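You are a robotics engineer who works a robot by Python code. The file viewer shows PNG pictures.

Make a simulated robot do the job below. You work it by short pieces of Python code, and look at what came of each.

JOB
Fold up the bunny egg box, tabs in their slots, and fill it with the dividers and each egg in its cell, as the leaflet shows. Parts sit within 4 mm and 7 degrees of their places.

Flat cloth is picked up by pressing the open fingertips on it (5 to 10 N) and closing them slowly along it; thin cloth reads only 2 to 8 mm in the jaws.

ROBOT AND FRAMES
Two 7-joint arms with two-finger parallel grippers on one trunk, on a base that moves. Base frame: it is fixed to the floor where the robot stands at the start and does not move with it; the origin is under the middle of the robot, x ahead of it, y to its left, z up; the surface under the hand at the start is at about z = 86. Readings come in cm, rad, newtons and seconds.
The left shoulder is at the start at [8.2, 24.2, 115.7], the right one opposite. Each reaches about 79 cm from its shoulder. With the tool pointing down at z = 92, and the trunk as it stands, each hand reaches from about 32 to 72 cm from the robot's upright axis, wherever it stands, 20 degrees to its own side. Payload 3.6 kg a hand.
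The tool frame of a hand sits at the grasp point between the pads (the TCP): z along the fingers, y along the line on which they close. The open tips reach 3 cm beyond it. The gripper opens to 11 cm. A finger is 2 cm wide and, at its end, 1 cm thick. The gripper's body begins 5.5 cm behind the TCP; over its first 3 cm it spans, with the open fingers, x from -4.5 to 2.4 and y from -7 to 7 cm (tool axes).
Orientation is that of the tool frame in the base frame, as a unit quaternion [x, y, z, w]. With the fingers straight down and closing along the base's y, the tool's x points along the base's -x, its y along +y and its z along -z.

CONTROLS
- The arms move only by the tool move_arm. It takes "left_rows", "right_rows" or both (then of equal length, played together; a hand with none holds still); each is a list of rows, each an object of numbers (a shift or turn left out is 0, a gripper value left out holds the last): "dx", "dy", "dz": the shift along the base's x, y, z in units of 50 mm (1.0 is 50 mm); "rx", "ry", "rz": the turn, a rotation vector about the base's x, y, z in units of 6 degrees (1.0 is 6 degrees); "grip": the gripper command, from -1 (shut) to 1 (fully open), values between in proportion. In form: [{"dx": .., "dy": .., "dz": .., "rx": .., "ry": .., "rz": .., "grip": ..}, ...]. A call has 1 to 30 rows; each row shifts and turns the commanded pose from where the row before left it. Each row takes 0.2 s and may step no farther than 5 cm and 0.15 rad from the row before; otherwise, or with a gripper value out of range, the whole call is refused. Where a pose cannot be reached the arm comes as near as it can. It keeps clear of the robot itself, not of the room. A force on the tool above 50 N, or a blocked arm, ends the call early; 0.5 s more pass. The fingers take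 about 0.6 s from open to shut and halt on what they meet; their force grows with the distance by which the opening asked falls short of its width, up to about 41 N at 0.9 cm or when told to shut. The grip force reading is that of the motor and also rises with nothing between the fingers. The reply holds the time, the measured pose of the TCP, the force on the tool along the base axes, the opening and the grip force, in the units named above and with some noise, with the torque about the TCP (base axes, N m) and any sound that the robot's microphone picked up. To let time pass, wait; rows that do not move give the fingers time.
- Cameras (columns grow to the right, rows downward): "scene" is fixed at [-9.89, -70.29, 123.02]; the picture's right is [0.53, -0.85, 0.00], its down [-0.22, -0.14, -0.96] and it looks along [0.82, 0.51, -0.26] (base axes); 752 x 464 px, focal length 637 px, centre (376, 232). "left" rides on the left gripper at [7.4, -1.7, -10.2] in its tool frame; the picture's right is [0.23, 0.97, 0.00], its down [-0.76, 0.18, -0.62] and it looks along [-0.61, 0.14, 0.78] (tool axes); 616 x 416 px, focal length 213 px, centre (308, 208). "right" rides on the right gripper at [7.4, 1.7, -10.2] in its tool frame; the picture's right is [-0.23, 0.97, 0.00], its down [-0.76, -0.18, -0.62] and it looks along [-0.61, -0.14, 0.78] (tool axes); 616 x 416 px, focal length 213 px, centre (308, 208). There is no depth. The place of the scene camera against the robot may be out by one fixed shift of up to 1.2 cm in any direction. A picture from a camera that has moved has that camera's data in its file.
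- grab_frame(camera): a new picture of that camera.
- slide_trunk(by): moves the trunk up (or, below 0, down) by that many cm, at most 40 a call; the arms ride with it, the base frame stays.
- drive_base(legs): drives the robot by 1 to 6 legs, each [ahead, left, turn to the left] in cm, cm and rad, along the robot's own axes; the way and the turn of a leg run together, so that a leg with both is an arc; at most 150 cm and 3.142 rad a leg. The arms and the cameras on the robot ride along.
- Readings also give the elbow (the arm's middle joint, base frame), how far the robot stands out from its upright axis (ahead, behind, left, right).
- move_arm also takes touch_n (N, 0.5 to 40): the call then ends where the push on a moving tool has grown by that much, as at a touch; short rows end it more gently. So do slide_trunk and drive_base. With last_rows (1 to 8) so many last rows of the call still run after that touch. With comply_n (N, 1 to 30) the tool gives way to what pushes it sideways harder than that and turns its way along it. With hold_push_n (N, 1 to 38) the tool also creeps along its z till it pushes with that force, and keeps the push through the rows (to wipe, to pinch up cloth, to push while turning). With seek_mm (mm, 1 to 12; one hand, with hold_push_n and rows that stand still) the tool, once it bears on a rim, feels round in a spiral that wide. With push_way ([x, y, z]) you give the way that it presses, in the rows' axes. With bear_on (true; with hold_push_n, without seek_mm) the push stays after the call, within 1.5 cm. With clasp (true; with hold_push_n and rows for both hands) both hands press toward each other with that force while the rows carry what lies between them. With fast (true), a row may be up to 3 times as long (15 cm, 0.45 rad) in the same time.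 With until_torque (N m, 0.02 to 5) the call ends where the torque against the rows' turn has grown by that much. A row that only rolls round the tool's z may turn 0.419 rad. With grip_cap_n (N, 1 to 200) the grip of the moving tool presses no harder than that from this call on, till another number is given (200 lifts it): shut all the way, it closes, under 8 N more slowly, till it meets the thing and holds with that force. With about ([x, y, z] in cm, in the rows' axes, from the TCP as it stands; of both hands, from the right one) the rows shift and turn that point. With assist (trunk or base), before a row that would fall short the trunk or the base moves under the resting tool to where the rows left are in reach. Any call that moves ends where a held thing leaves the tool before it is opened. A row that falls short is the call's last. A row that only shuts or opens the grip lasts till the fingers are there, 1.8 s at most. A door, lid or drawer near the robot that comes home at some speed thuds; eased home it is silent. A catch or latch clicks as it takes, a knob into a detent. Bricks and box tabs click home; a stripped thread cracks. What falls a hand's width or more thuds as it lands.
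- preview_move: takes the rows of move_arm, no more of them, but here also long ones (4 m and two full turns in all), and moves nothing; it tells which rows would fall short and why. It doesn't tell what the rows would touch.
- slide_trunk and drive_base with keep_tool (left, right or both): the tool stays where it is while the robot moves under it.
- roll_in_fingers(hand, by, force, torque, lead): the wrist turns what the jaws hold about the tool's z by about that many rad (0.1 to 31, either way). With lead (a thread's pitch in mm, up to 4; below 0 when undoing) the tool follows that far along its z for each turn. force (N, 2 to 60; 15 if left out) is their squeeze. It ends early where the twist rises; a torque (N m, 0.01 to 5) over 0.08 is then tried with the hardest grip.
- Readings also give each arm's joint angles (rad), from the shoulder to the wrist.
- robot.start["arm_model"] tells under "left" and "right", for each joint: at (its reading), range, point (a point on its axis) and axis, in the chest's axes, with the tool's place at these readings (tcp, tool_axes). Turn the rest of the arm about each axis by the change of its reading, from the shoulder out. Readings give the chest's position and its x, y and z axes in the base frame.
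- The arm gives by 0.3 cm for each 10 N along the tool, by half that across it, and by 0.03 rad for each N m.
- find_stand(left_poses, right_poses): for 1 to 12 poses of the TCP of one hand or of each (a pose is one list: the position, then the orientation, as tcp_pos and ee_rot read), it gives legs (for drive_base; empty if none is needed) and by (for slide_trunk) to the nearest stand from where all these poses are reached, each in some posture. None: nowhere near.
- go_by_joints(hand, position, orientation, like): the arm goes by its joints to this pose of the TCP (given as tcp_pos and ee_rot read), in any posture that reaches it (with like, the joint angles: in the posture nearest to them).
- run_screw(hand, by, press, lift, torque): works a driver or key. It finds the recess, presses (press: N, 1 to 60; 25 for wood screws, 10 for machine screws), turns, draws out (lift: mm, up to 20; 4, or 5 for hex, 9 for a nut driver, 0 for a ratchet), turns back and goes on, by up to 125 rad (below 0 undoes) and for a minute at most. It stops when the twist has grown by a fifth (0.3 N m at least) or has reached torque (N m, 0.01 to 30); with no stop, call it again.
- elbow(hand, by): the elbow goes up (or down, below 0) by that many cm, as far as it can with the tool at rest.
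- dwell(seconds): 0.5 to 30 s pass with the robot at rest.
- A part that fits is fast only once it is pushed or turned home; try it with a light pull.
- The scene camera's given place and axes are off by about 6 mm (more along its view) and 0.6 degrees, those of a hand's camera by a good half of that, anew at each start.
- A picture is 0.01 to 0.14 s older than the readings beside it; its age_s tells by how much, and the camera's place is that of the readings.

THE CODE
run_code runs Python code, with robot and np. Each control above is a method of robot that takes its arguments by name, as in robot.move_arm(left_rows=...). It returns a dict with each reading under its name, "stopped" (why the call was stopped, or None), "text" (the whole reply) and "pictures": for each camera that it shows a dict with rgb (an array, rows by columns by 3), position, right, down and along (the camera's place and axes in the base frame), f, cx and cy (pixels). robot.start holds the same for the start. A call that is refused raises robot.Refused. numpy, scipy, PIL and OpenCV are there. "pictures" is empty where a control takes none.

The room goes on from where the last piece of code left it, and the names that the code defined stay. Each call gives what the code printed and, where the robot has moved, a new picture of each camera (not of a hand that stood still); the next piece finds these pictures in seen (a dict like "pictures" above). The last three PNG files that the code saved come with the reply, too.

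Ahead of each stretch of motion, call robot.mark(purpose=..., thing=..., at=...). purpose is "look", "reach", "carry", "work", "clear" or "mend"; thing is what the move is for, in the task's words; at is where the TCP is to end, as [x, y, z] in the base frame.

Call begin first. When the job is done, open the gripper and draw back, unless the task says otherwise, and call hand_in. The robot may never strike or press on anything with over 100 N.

Request:
begin()

```text
The code runs in /workdir/runs/start0.
clock: 0.0
left_tcp_pos: [46.44, 18.42, 118.02]
left_ee_rot: [-0.001, 1.0, 0.0, 0.0]
left_contact_force: [0.0, 0.3, 0.0]
left_moment: [-0.01, -0.01, 0.01]
left_width: 10.98
left_finger_force: 0.0
left_joint angles: [2.358, 0.672, -1.71, 1.696, 2.845, -2.183, 1.806]
left_elbow: [29.93, 41.32, 130.41]
right_tcp_pos: [38.39, -14.72, 115.99]
right_ee_rot: [0.0, 1.0, 0.0, -0.001]
right_contact_force: [0.4, -0.3, 1.0]
right_moment: [0.03, -0.04, -0.03]
right_width: 11.01
right_finger_force: 0.0
right_joint angles: [2.375, 0.691, -1.644, 2.011, -1.676, 2.046, -2.499]
right_elbow: [29.3, -41.82, 131.04]
trunk travel left (down, up): [-27.3, 49.0]
robot x, y, heading: [-0.24, -0.29, 0.001]
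stands out: [51.9, 27.3, 48.2, 48.1]
chest position: [6.28, 0.11, 116.04]
chest axes: [[0.9849, 0.0, -0.173], [0.0, 1.0, 0.0], [0.173, 0.0, 0.9849]]
at 0 s; pictures: scene, right, left
```

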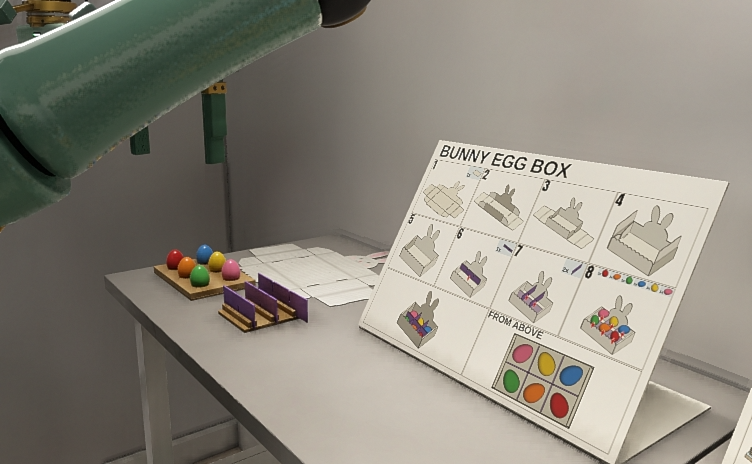

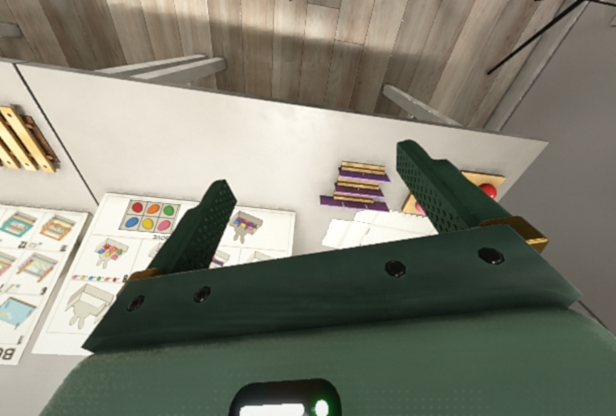

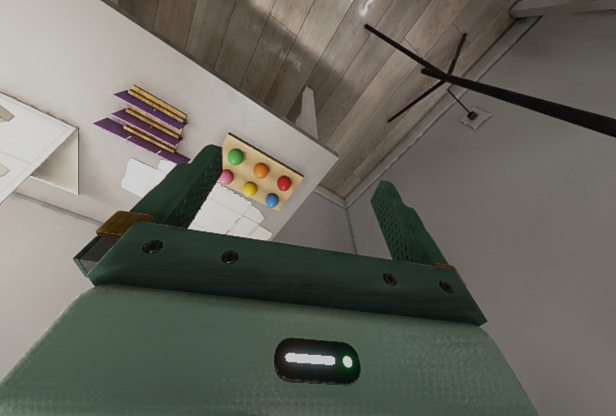

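```python
import numpy as np, cv2
from PIL import Image
print(robot.start.keys())
P=robot.start['pictures']
for k,p in P.items():
    print(k,{a:(np.round(b,3) if a!='rgb' else b.shape) for a,b in p.items()})
def crop(img,x0,y0,x1,y1,s,name):
    im=Image.fromarray(img[y0:y1,x0:x1]).resize((int((x1-x0)*s),int((y1-y0)*s)),Image.BICUBIC); im.save(name); return im
sc=P['scene']['rgb']
crop(sc,400,130,740,300,4,'a.png')
crop(sc,370,230,700,464,4,'b.png')
crop(sc,140,220,400,350,5,'c.png')
print(robot.start['arm_model'])
```

```text
dict_keys(['stopped', 'text', 'clock', 'left_tcp_pos', 'left_ee_rot', 'left_contact_force', 'left_moment', 'left_width', 'left_finger_force', 'left_joint angles', 'left_elbow', 'right_tcp_pos', 'right_ee_rot', 'right_contact_force', 'right_moment', 'right_width', 'right_finger_force', 'right_joint angles', 'right_elbow', 'trunk travel left (down, up)', 'robot x, y, heading', 'stands out', 'chest position', 'chest axes', 'pictures', 'arm_model'])
scene {'position': array([ -9.89, -70.29, 123.02]), 'right': array([ 0.528, -0.849,  0.   ]), 'down': array([-0.225, -0.14 , -0.964]), 'along': array([ 0.819,  0.509, -0.265]), 'f': np.float64(637.4), 'cx': np.float64(376.0), 'cy': np.float64(232.0), 'age_s': np.float64(0.037), 'rgb': (464, 752, 3)}
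right {'position': array([ 31.17, -12.91, 126.28]), 'right': array([ 0.228,  0.974, -0.001]), 'down': array([ 0.762, -0.178,  0.623]), 'along': array([ 0.606, -0.142, -0.782]), 'f': np.float64(213.3), 'cx': np.float64(308.0), 'cy': np.float64(208.0), 'age_s': np.float64(0.023), 'rgb': (416, 616, 3)}
left {'position': array([ 39.02,  16.69, 128.23]), 'right': array([-0.229,  0.973, -0.   ]), 'down': array([0.762, 0.18 , 0.622]), 'along': array([ 0.606,  0.142, -0.783]), 'f': np.float64(213.3), 'cx': np.float64(308.0), 'cy': np.float64(208.0), 'age_s': np.float64(0.049), 'rgb': (416, 616, 3)}
{'left': {'at': [2.35742, 0.67125, -1.7106, 1.69646, 2.84401, -2.18393, 1.80607], 'range': [[-1.15192, 2.96706], [-0.40143, 2.56563], [-2.56563, 2.56563], [0.03491, 2.51327], [-2.86234, 2.86234], [-2.86234, 2.86234], [-3.00197, 3.00197]], 'point': [[1.93, 17.37, 0.02], [1.93, 24.17, 0.02], [7.11, 29.99, 5.21], [20.73, 41.32, 18.31], [26.76, 35.02, 22.49], [35.77, 18.43, 27.69], [36.73, 18.43, 22.27]], 'axis': [[0.0, -1.0, 0.0], [-0.7084, 0.0, 0.7058], [-0.5527, -0.622, -0.5547], [0.6403, 0.1092, -0.7604], [-0.46, 0.8472, -0.2657], [-0.9163, 0.2014, 0.3462], [-0.1737, 0.0006, 0.9848]], 'slides': [False, False, False, False, False, False, False], 'tcp': [39.07, 18.42, 8.98], 'tool_axes': [[-0.9848, -0.0009, -0.1737], [-0.0008, 1.0, -0.0007], [0.1737, -0.0006, -0.9848]]}, 'right': {'at': [2.37522, 0.69167, -1.64427, 2.01132, -1.67604, 2.04483, -2.49879], 'range': [[-1.15192, 2.96706], [-0.40143, 2.56563], [-2.56563, 2.56563], [0.03491, 2.51327], [-2.86234, 2.86234], [-2.86234, 2.86234], [-3.00197, 3.00197]], 'point': [[1.93, -17.37, 0.02], [1.93, -24.17, 0.02], [6.93, -30.14, 5.21], [20.03, -41.83, 18.53], [24.07, -33.65, 21.72], [28.36, -14.72, 24.3], [29.31, -14.71, 18.88]], 'axis': [[0.0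, -1.0, 0.0], [0.7209, 0.0, -0.6931], [0.5338, -0.6378, 0.5552], [-0.6865, 0.0565, 0.725], [0.219, 0.9668, 0.132], [-0.4251, 0.6932, -0.5821], [0.1724, 0.0002, -0.985]], 'slides': [False, False, False, False, False, False, False], 'tcp': [31.63, -14.71, 5.59], 'tool_axes': [[-0.985, -0.0001, -0.1725], [-0.0001, 1.0, 0.0002], [0.1724, 0.0002, -0.985]]}}
at 0 s; pictures: a.png, b.png, c.png
```

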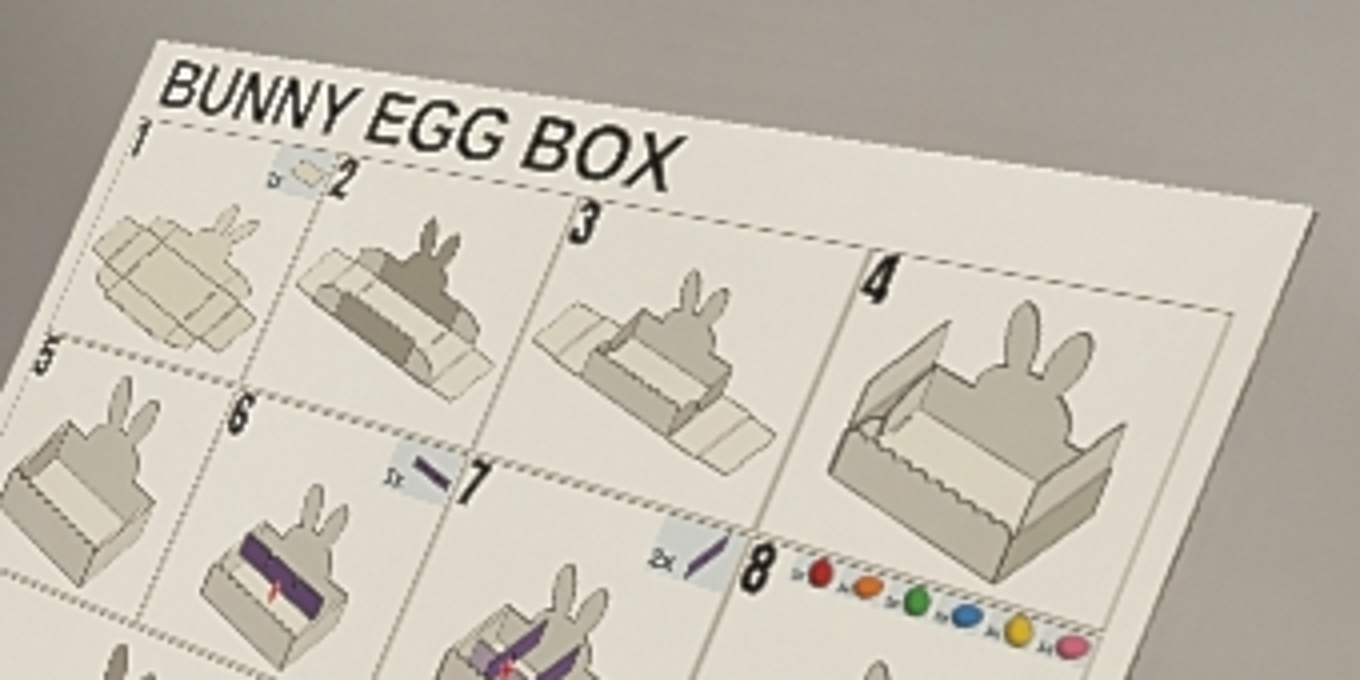

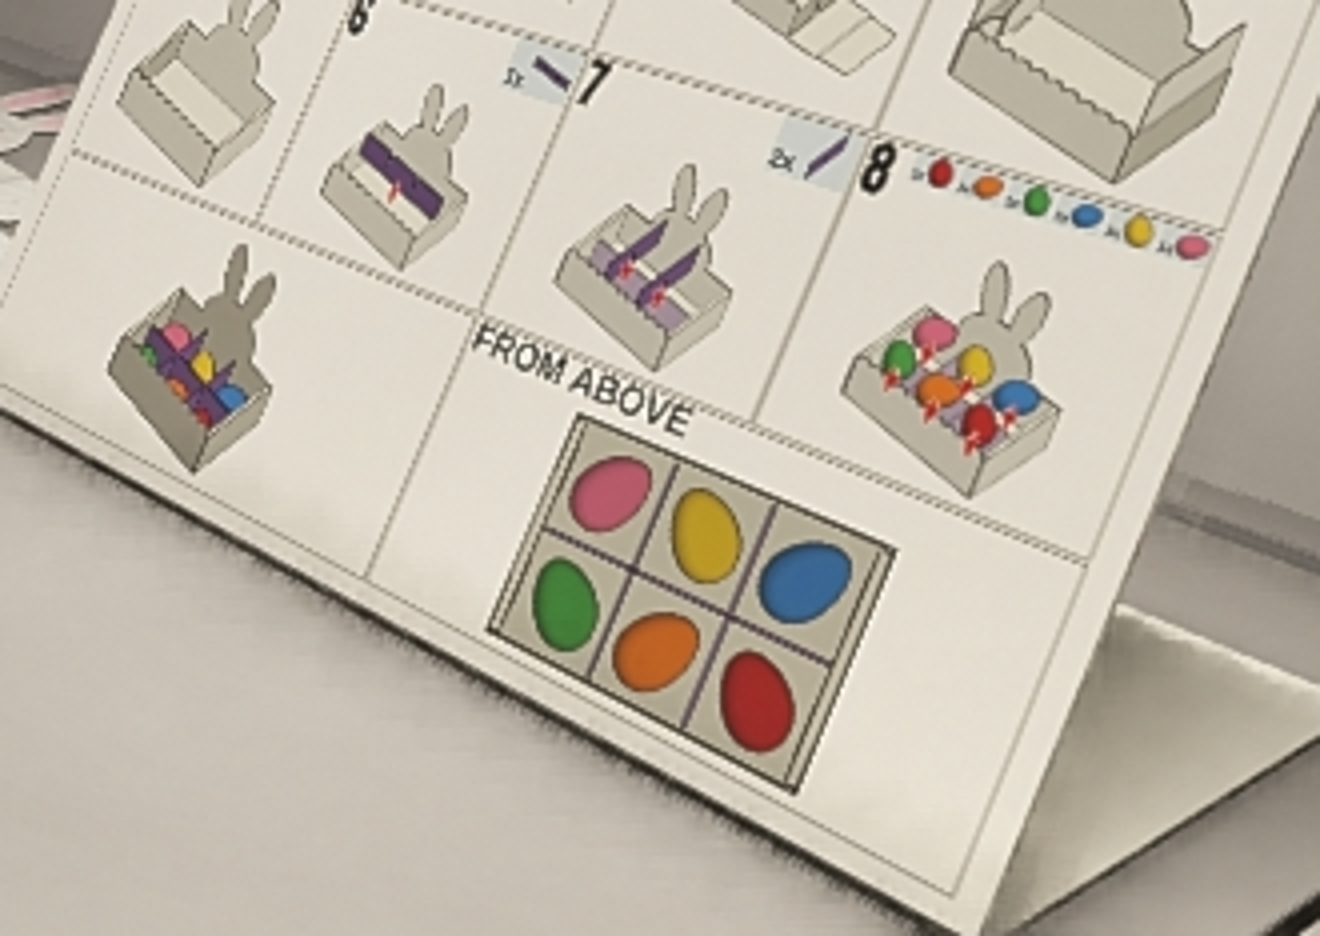

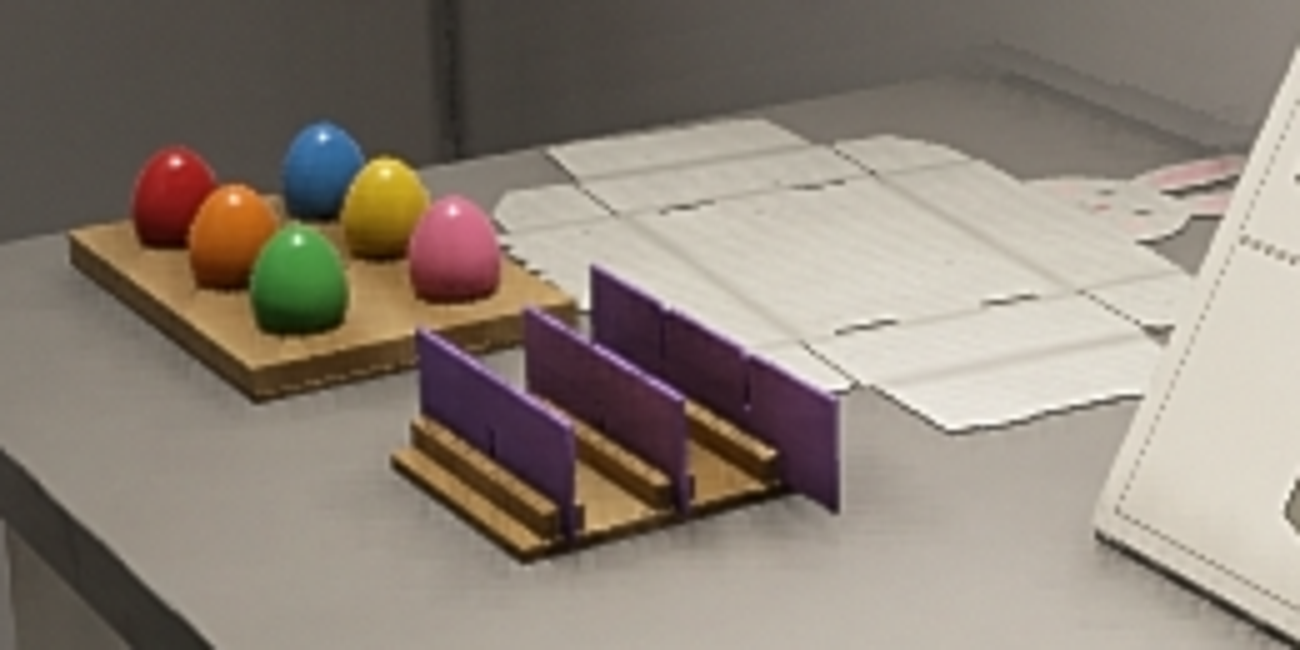

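```python
def avg(cam,n=8):
    acc=None
    for i in range(n):
        r=robot.grab_frame(camera=cam)
        p=r['pictures'][cam]
        acc=p['rgb'].astype(np.float32) if acc is None else acc+p['rgb']
    q=dict(p); q['rgb']=np.clip(acc/n+0.5,0,255).astype(np.uint8); q['rgbf']=acc/n
    return q
S0=avg('scene',12); L0=avg('left',8); R0=avg('right',8)
def ray(p,u,v):
    d=np.array(p['along'])+np.array(p['right'])*(u-p['cx'])/p['f']+np.array(p['down'])*(v-p['cy'])/p['f']
    return d/np.linalg.norm(d)
def onz(p,u,v,z):
    d=ray(p,u,v); o=np.array(p['position']); return o+d*(z-o[2])/d[2]
def proj(p,X):
    X=np.asarray(X,float)-np.array(p['position']); a=X@np.array(p['along'])
    return np.stack([p['cx']+p['f']*(X@np.array(p['right']))/a, p['cy']+p['f']*(X@np.array(p['down']))/a],-1)
def tri(obs):
    A=np.zeros((3,3));b=np.zeros(3)
    for p,u,v in obs:
        d=ray(p,u,v);M=np.eye(3)-np.outer(d,d);A+=M;b+=M@np.array(p['position'])
    X=np.linalg.solve(A,b)
    return X,[np.round(proj(p,X)-[u,v],1) for p,u,v in obs]
def ortho(p,z,x0,x1,y0,y1,s=20,name=None,grid=5):
    # top view: picture up = +x, picture left = +y
    xs=x1-(np.arange(int((x1-x0)*s))+.5)/s; ys=y1-(np.arange(int((y1-y0)*s))+.5)/s
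    X=np.stack(list(np.meshgrid(xs,ys,indexing='ij'))+[np.full((len(xs),len(ys)),z)],-1)
    uv=proj(p,X).astype(np.float32)
    im=cv2.remap(p['rgb'],uv[...,0]-.5,uv[...,1]-.5,cv2.INTER_CUBIC)
    im=np.ascontiguousarray(im)
    if grid:
        for x in np.arange(np.ceil(x0/grid)*grid,x1,grid):
            r=int((x1-x)*s); cv2.line(im,(0,r),(10,r),(255,0,0),1); cv2.putText(im,'%g'%x,(12,r+4),0,0.45,(255,0,0),1)
            for y in np.arange(np.ceil(y0/grid)*grid,y1,grid):
                c=int((y1-y)*s); cv2.drawMarker(im,(c,r),(0,0,255),cv2.MARKER_CROSS,7,1)
        for y in np.arange(np.ceil(y0/grid)*grid,y1,grid):
            c=int((y1-y)*s); cv2.putText(im,'%g'%y,(c-8,14),0,0.45,(255,0,0),1)
    if name: Image.fromarray(im).save(name)
    return im
src=np.float32([[440,140],[729,181],[617,464],[360,327]]); 
W,H=1300,1000
M=cv2.getPerspectiveTransform(src,np.float32([[0,0],[W,0],[W,H],[0,H]]))
Image.fromarray(cv2.warpPerspective(S0['rgb'],M,(W,H),flags=cv2.INTER_LANCZOS4)).save('a.png')
ortho(S0,86,25,85,-30,40,16,'b.png')
ortho(L0,86,25,85,-30,40,16,'c.png');
```

```text
at 0 s; pictures: a.png, b.png, c.png
```

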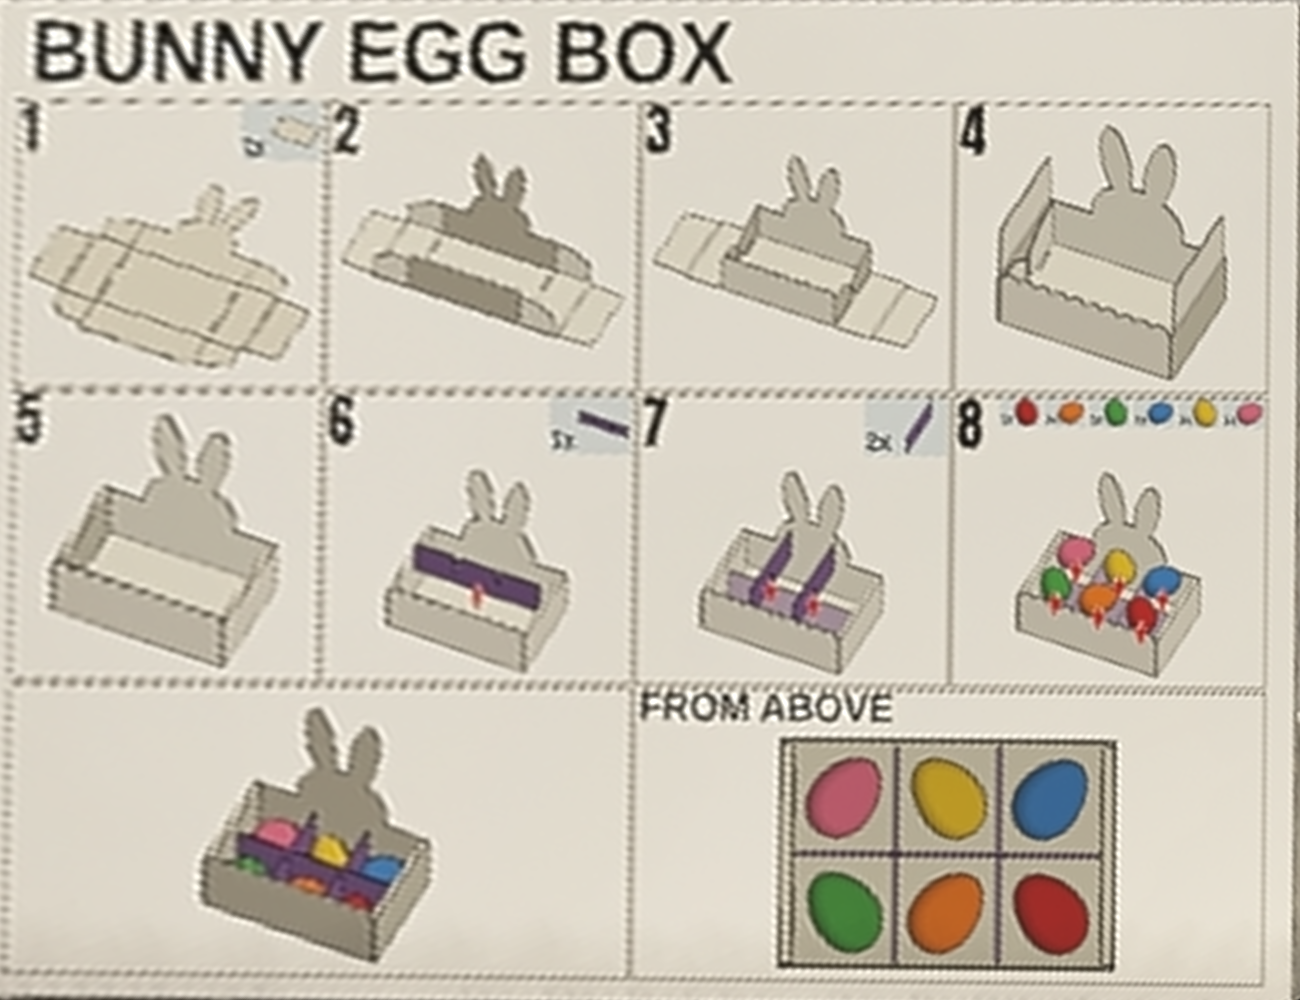

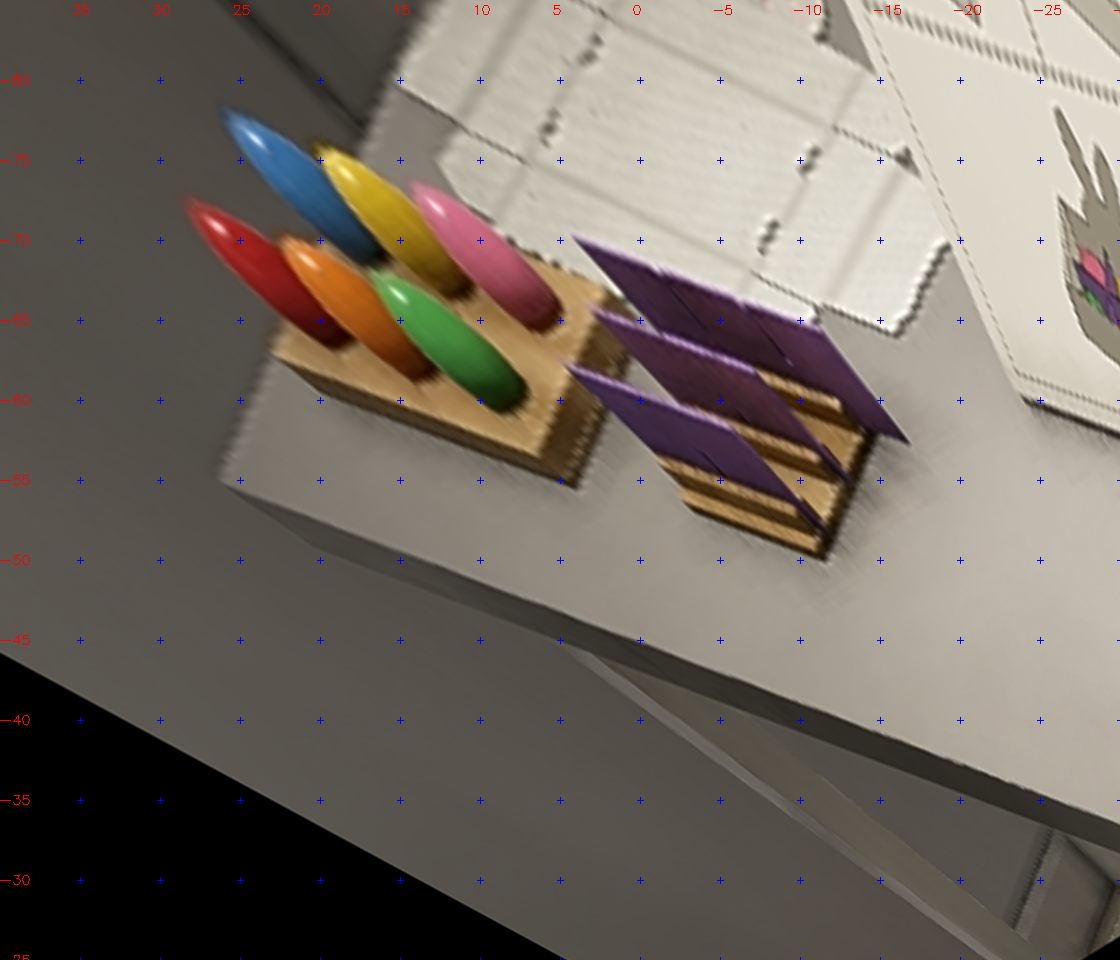

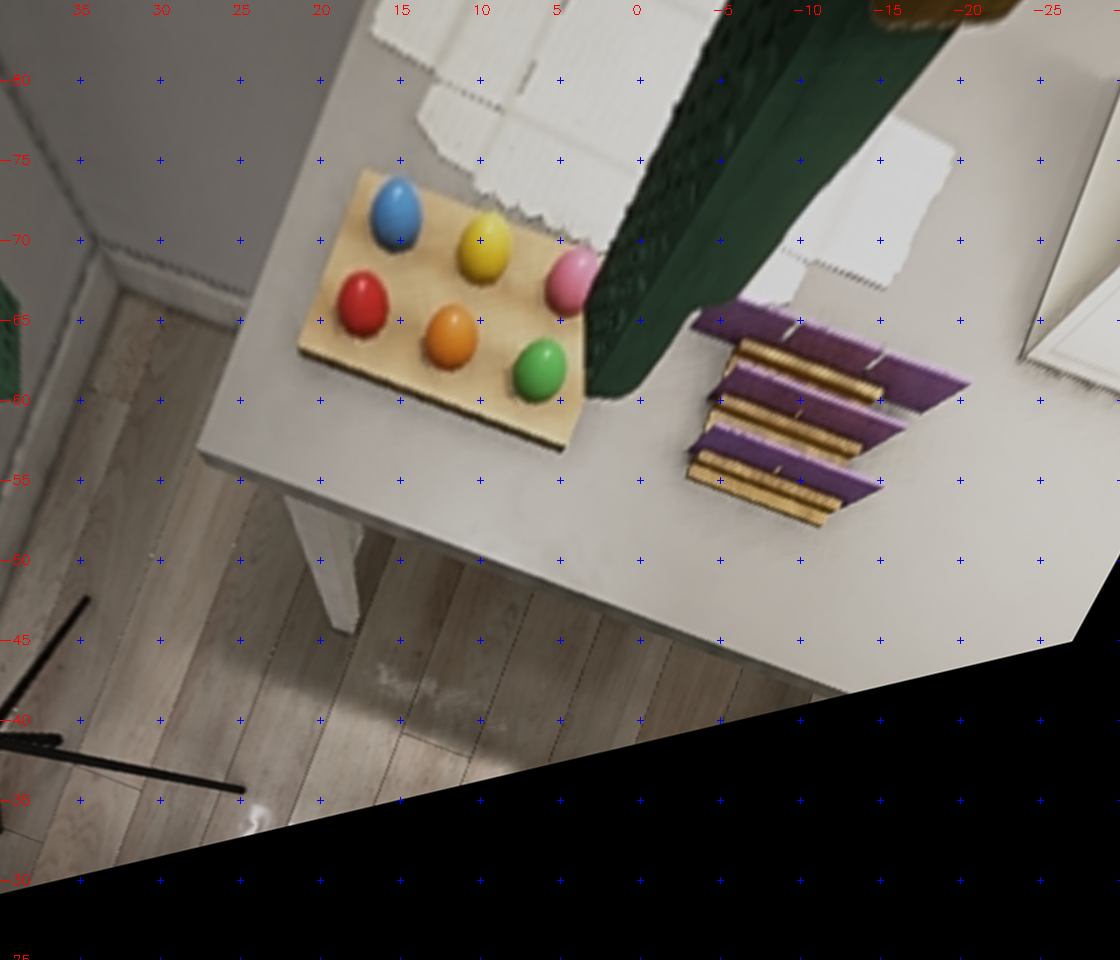

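```python
ortho(S0,86,50,110,-30,30,18,'a.png')
ortho(R0,86,30,100,-60,30,14,'b.png')
crop(S0['rgb'],230,225,400,320,8,'c.png');
```

```text
at 0 s; pictures: a.png, b.png, c.png
```

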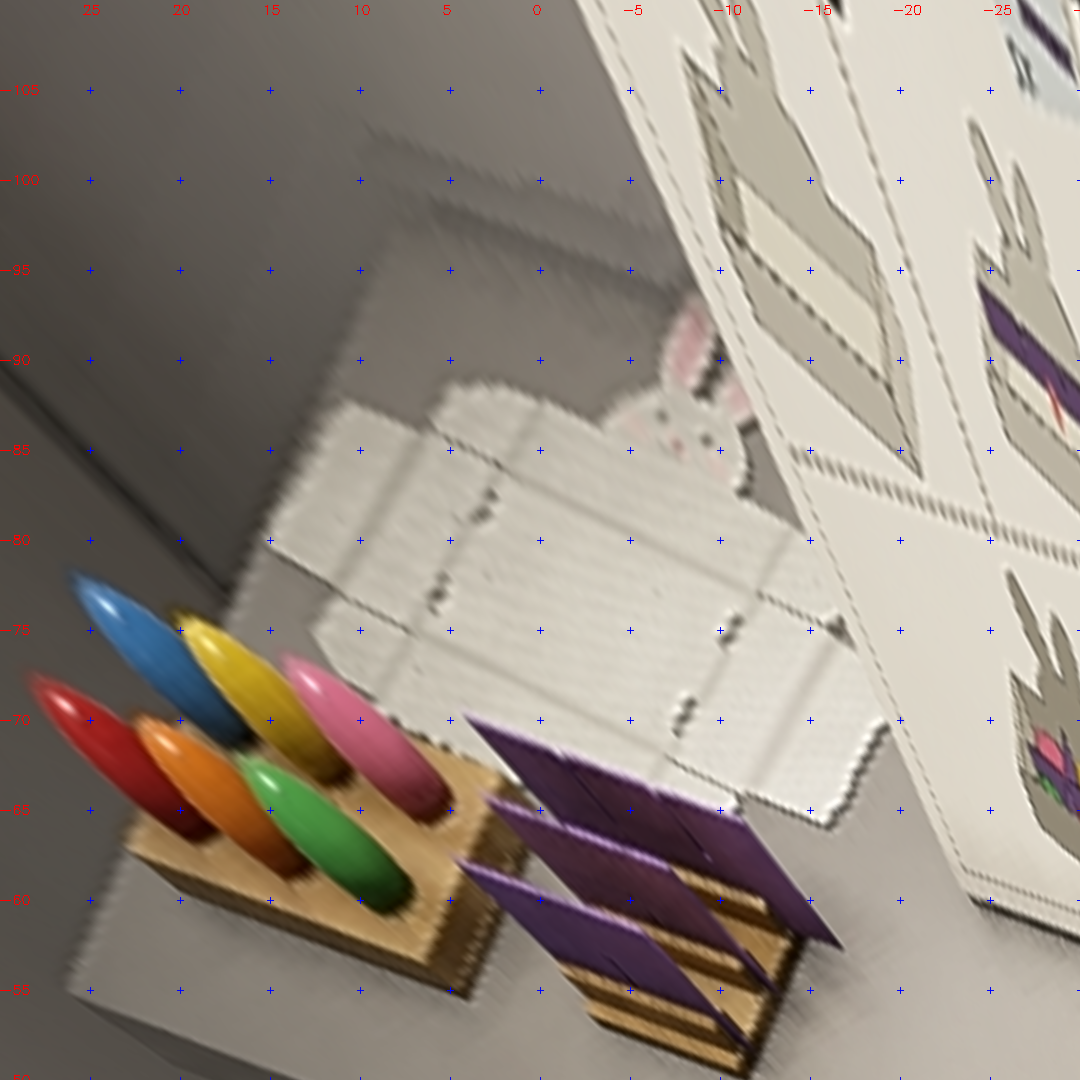

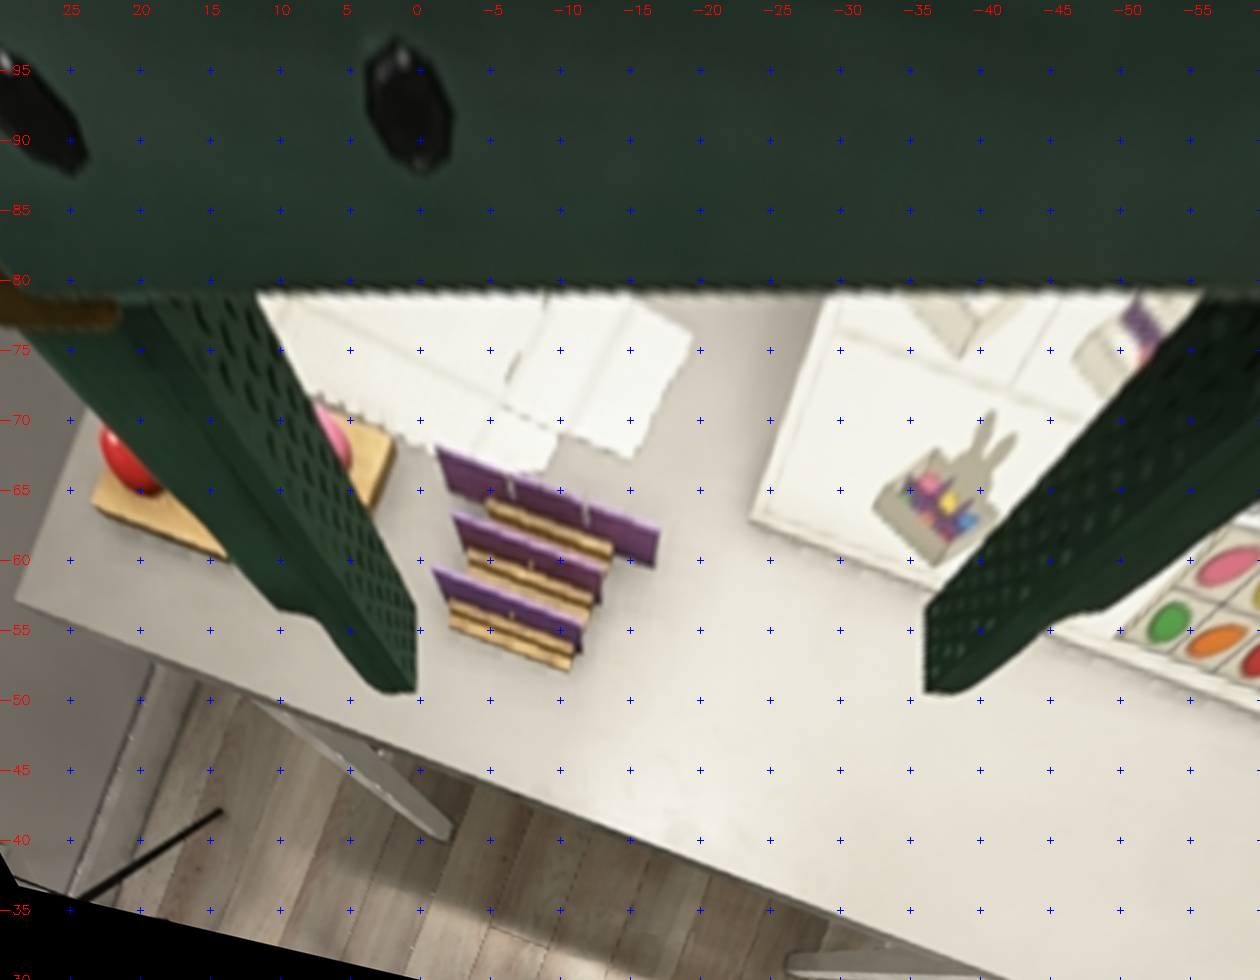

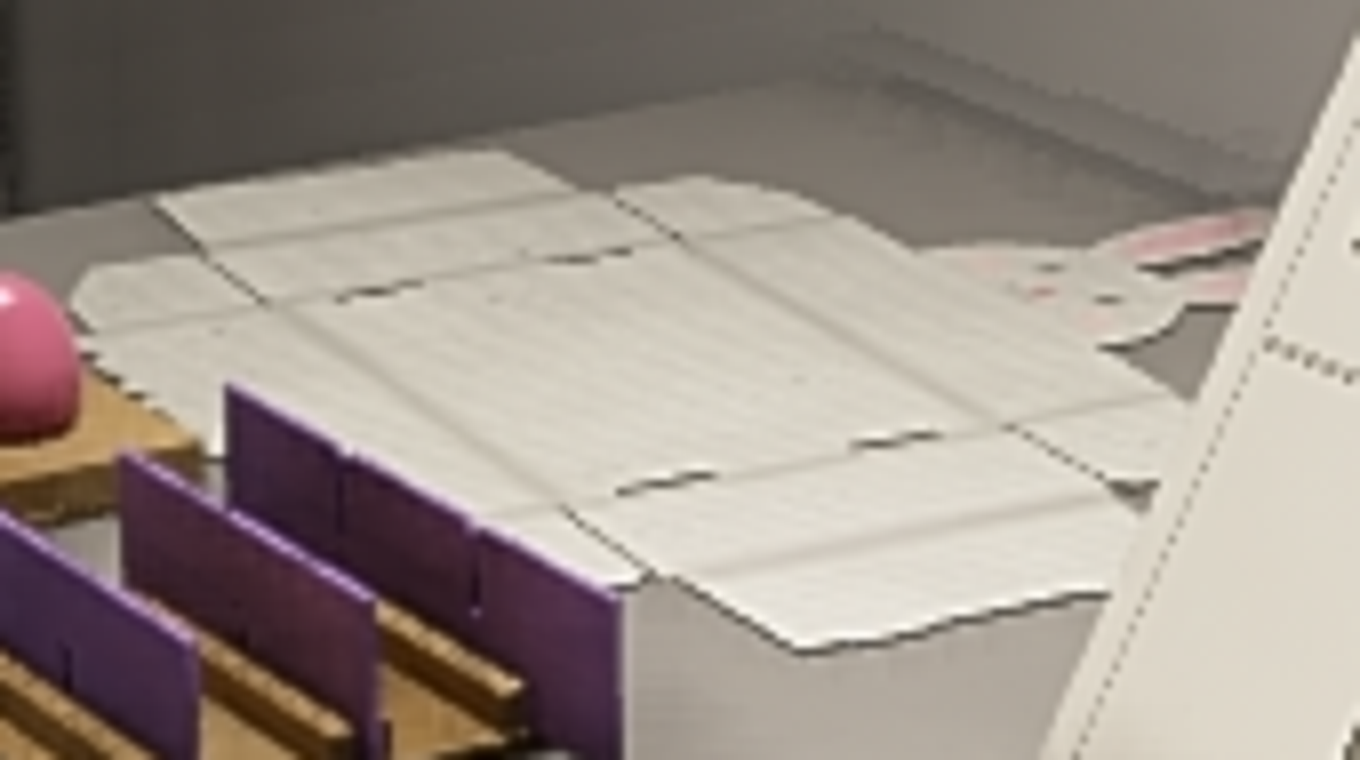

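```python
W,H=1300*2,1000*2
M=cv2.getPerspectiveTransform(src,np.float32([[0,0],[W,0],[W,H],[0,H]]))
big=cv2.warpPerspective(S0['rgb'],M,(W,H),flags=cv2.INTER_LANCZOS4)
Image.fromarray(big[200:800,0:1300]).save('a.png')
Image.fromarray(big[200:800,1280:2600]).save('b.png')
Image.fromarray(big[780:1380,0:1300]).save('c.png')
```

```text
at 0 s; pictures: a.png, b.png, c.png
```

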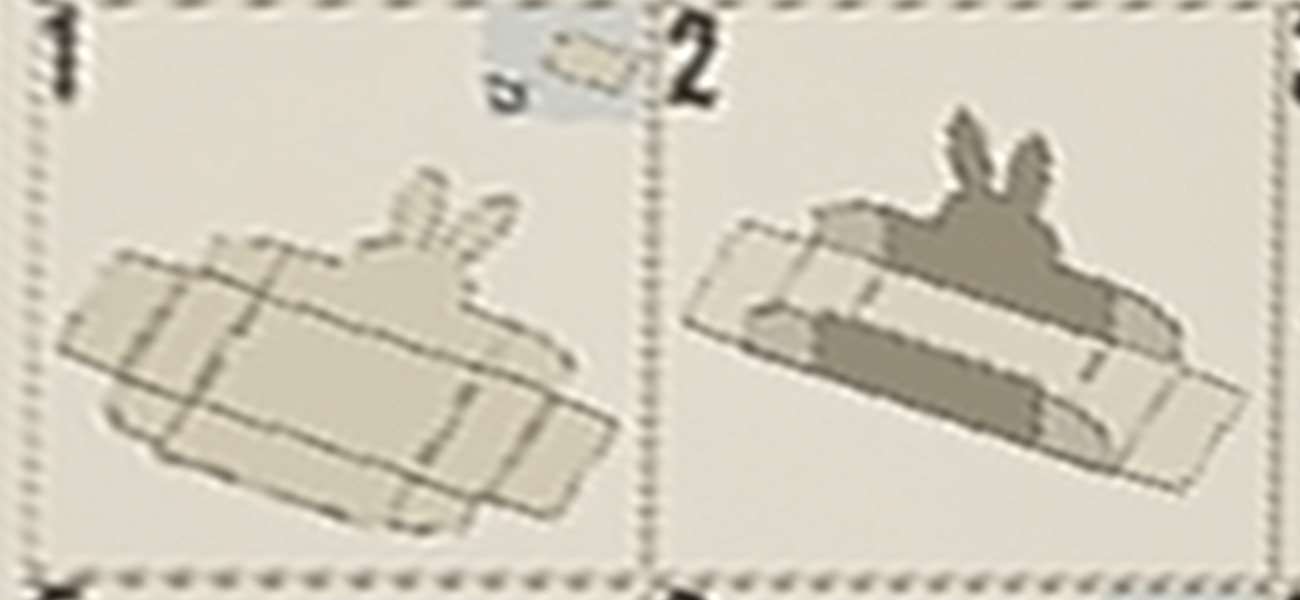

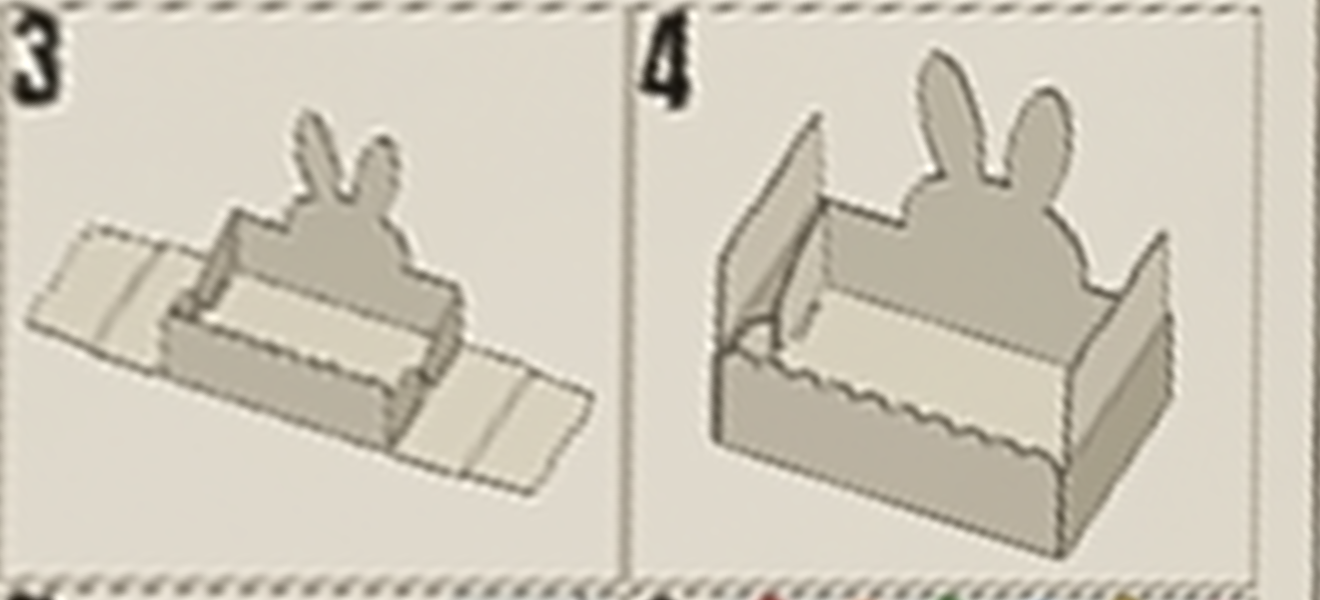

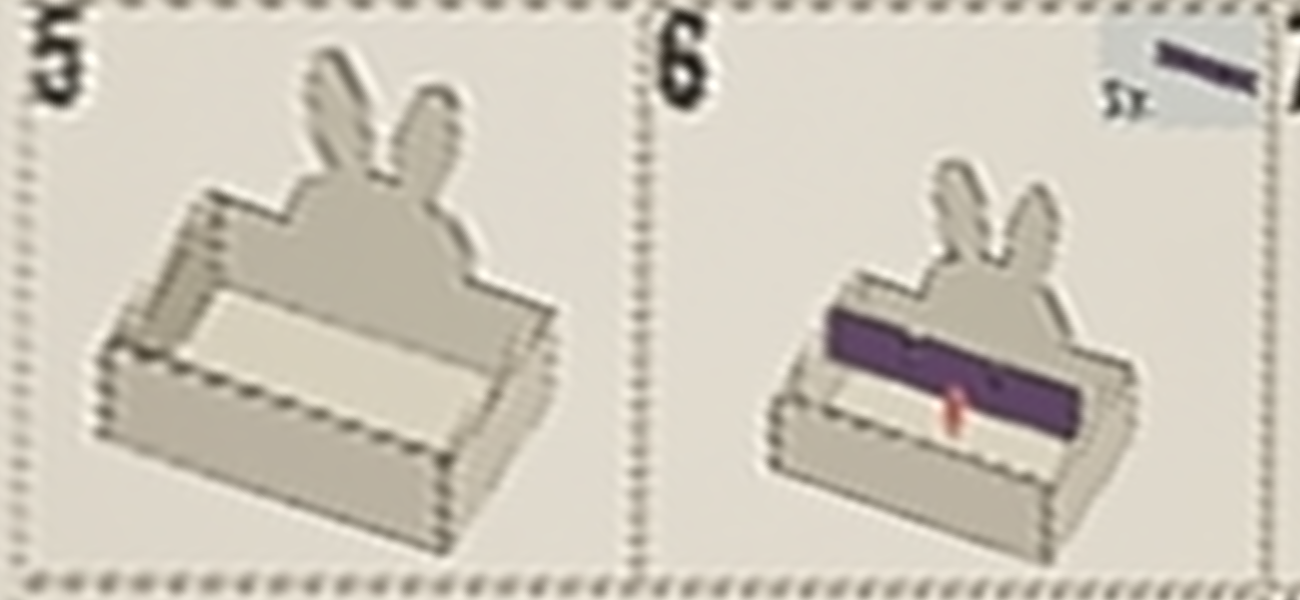

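```python
crop(L0['rgb'],280,0,616,260,4,'a.png')
crop(R0['rgb'],300,0,616,260,4,'b.png')
crop(R0['rgb'],0,0,320,260,4,'c.png')
th=np.radians(-20.5); n=np.array([np.cos(th),np.sin(th),0]); t=np.array([-np.sin(th),np.cos(th),0])
def nt(X): return np.round([X@n,X@t,X[2]],1)
for nm,(u,v,z) in dict(tripod=(445,77,3),foot1=(365,25,0),foot2=(388,121,0),foot3=(466,35,0),corner=(346,207,0),leg=(308,89,0),tabcorner=(339,153,86),wallL=(515,22,0)).items():
    X=onz(L0,u,v,z); print(nm,np.round(X,1),nt(X))
for nm,(u,v,z) in dict(foot1=(488,72,0),leg=(385,88,0),leg2=(224,65,0),tabcorner=(549,141,86),edge=(16,62,86)).items():
    X=onz(R0,u,v,z); print(nm,np.round(X,1),nt(X))
print(tri([(L0,339,153),(R0,549,141),(S0,104.5,275.5)]))
```

```text
tripod [38.  87.4  3. ] [ 5.  95.1  3. ]
foot1 [28.4 40.9  0. ] [12.3 48.3  0. ]
foot2 [64.9 70.4  0. ] [36.1 88.7  0. ]
foot3 [20.9 88.2  0. ] [-11.3  89.9   0. ]
corner [130.6  68.1   0. ] [ 98.5 109.5   0. ]
leg [59.5 21.5  0. ] [48.2 41.   0. ]
tabcorner [55.9 27.3 86. ] [42.7 45.2 86. ]
wallL [ 11.8 106.7   0. ] [-26.3 104.1   0. ]
foot1 [64.6 71.9  0. ] [35.3 89.9  0. ]
leg [60.1 21.5  0. ] [48.7 41.2  0. ]
leg2 [ 31.7 -55.8   0. ] [ 49.3 -41.1   0. ]
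tabcorner [56.8 28.8 86. ] [43.2 46.9 86. ]
edge [ 23.6 -58.1  86. ] [ 42.4 -46.1  86. ]
(array([56.0951347 , 27.75476176, 85.92098194]), [array([1.5, 1.4]), array([-4.6, -2.6]), array([ 0.6, -3.1])])
at 0 s; pictures: a.png, b.png, c.png
```

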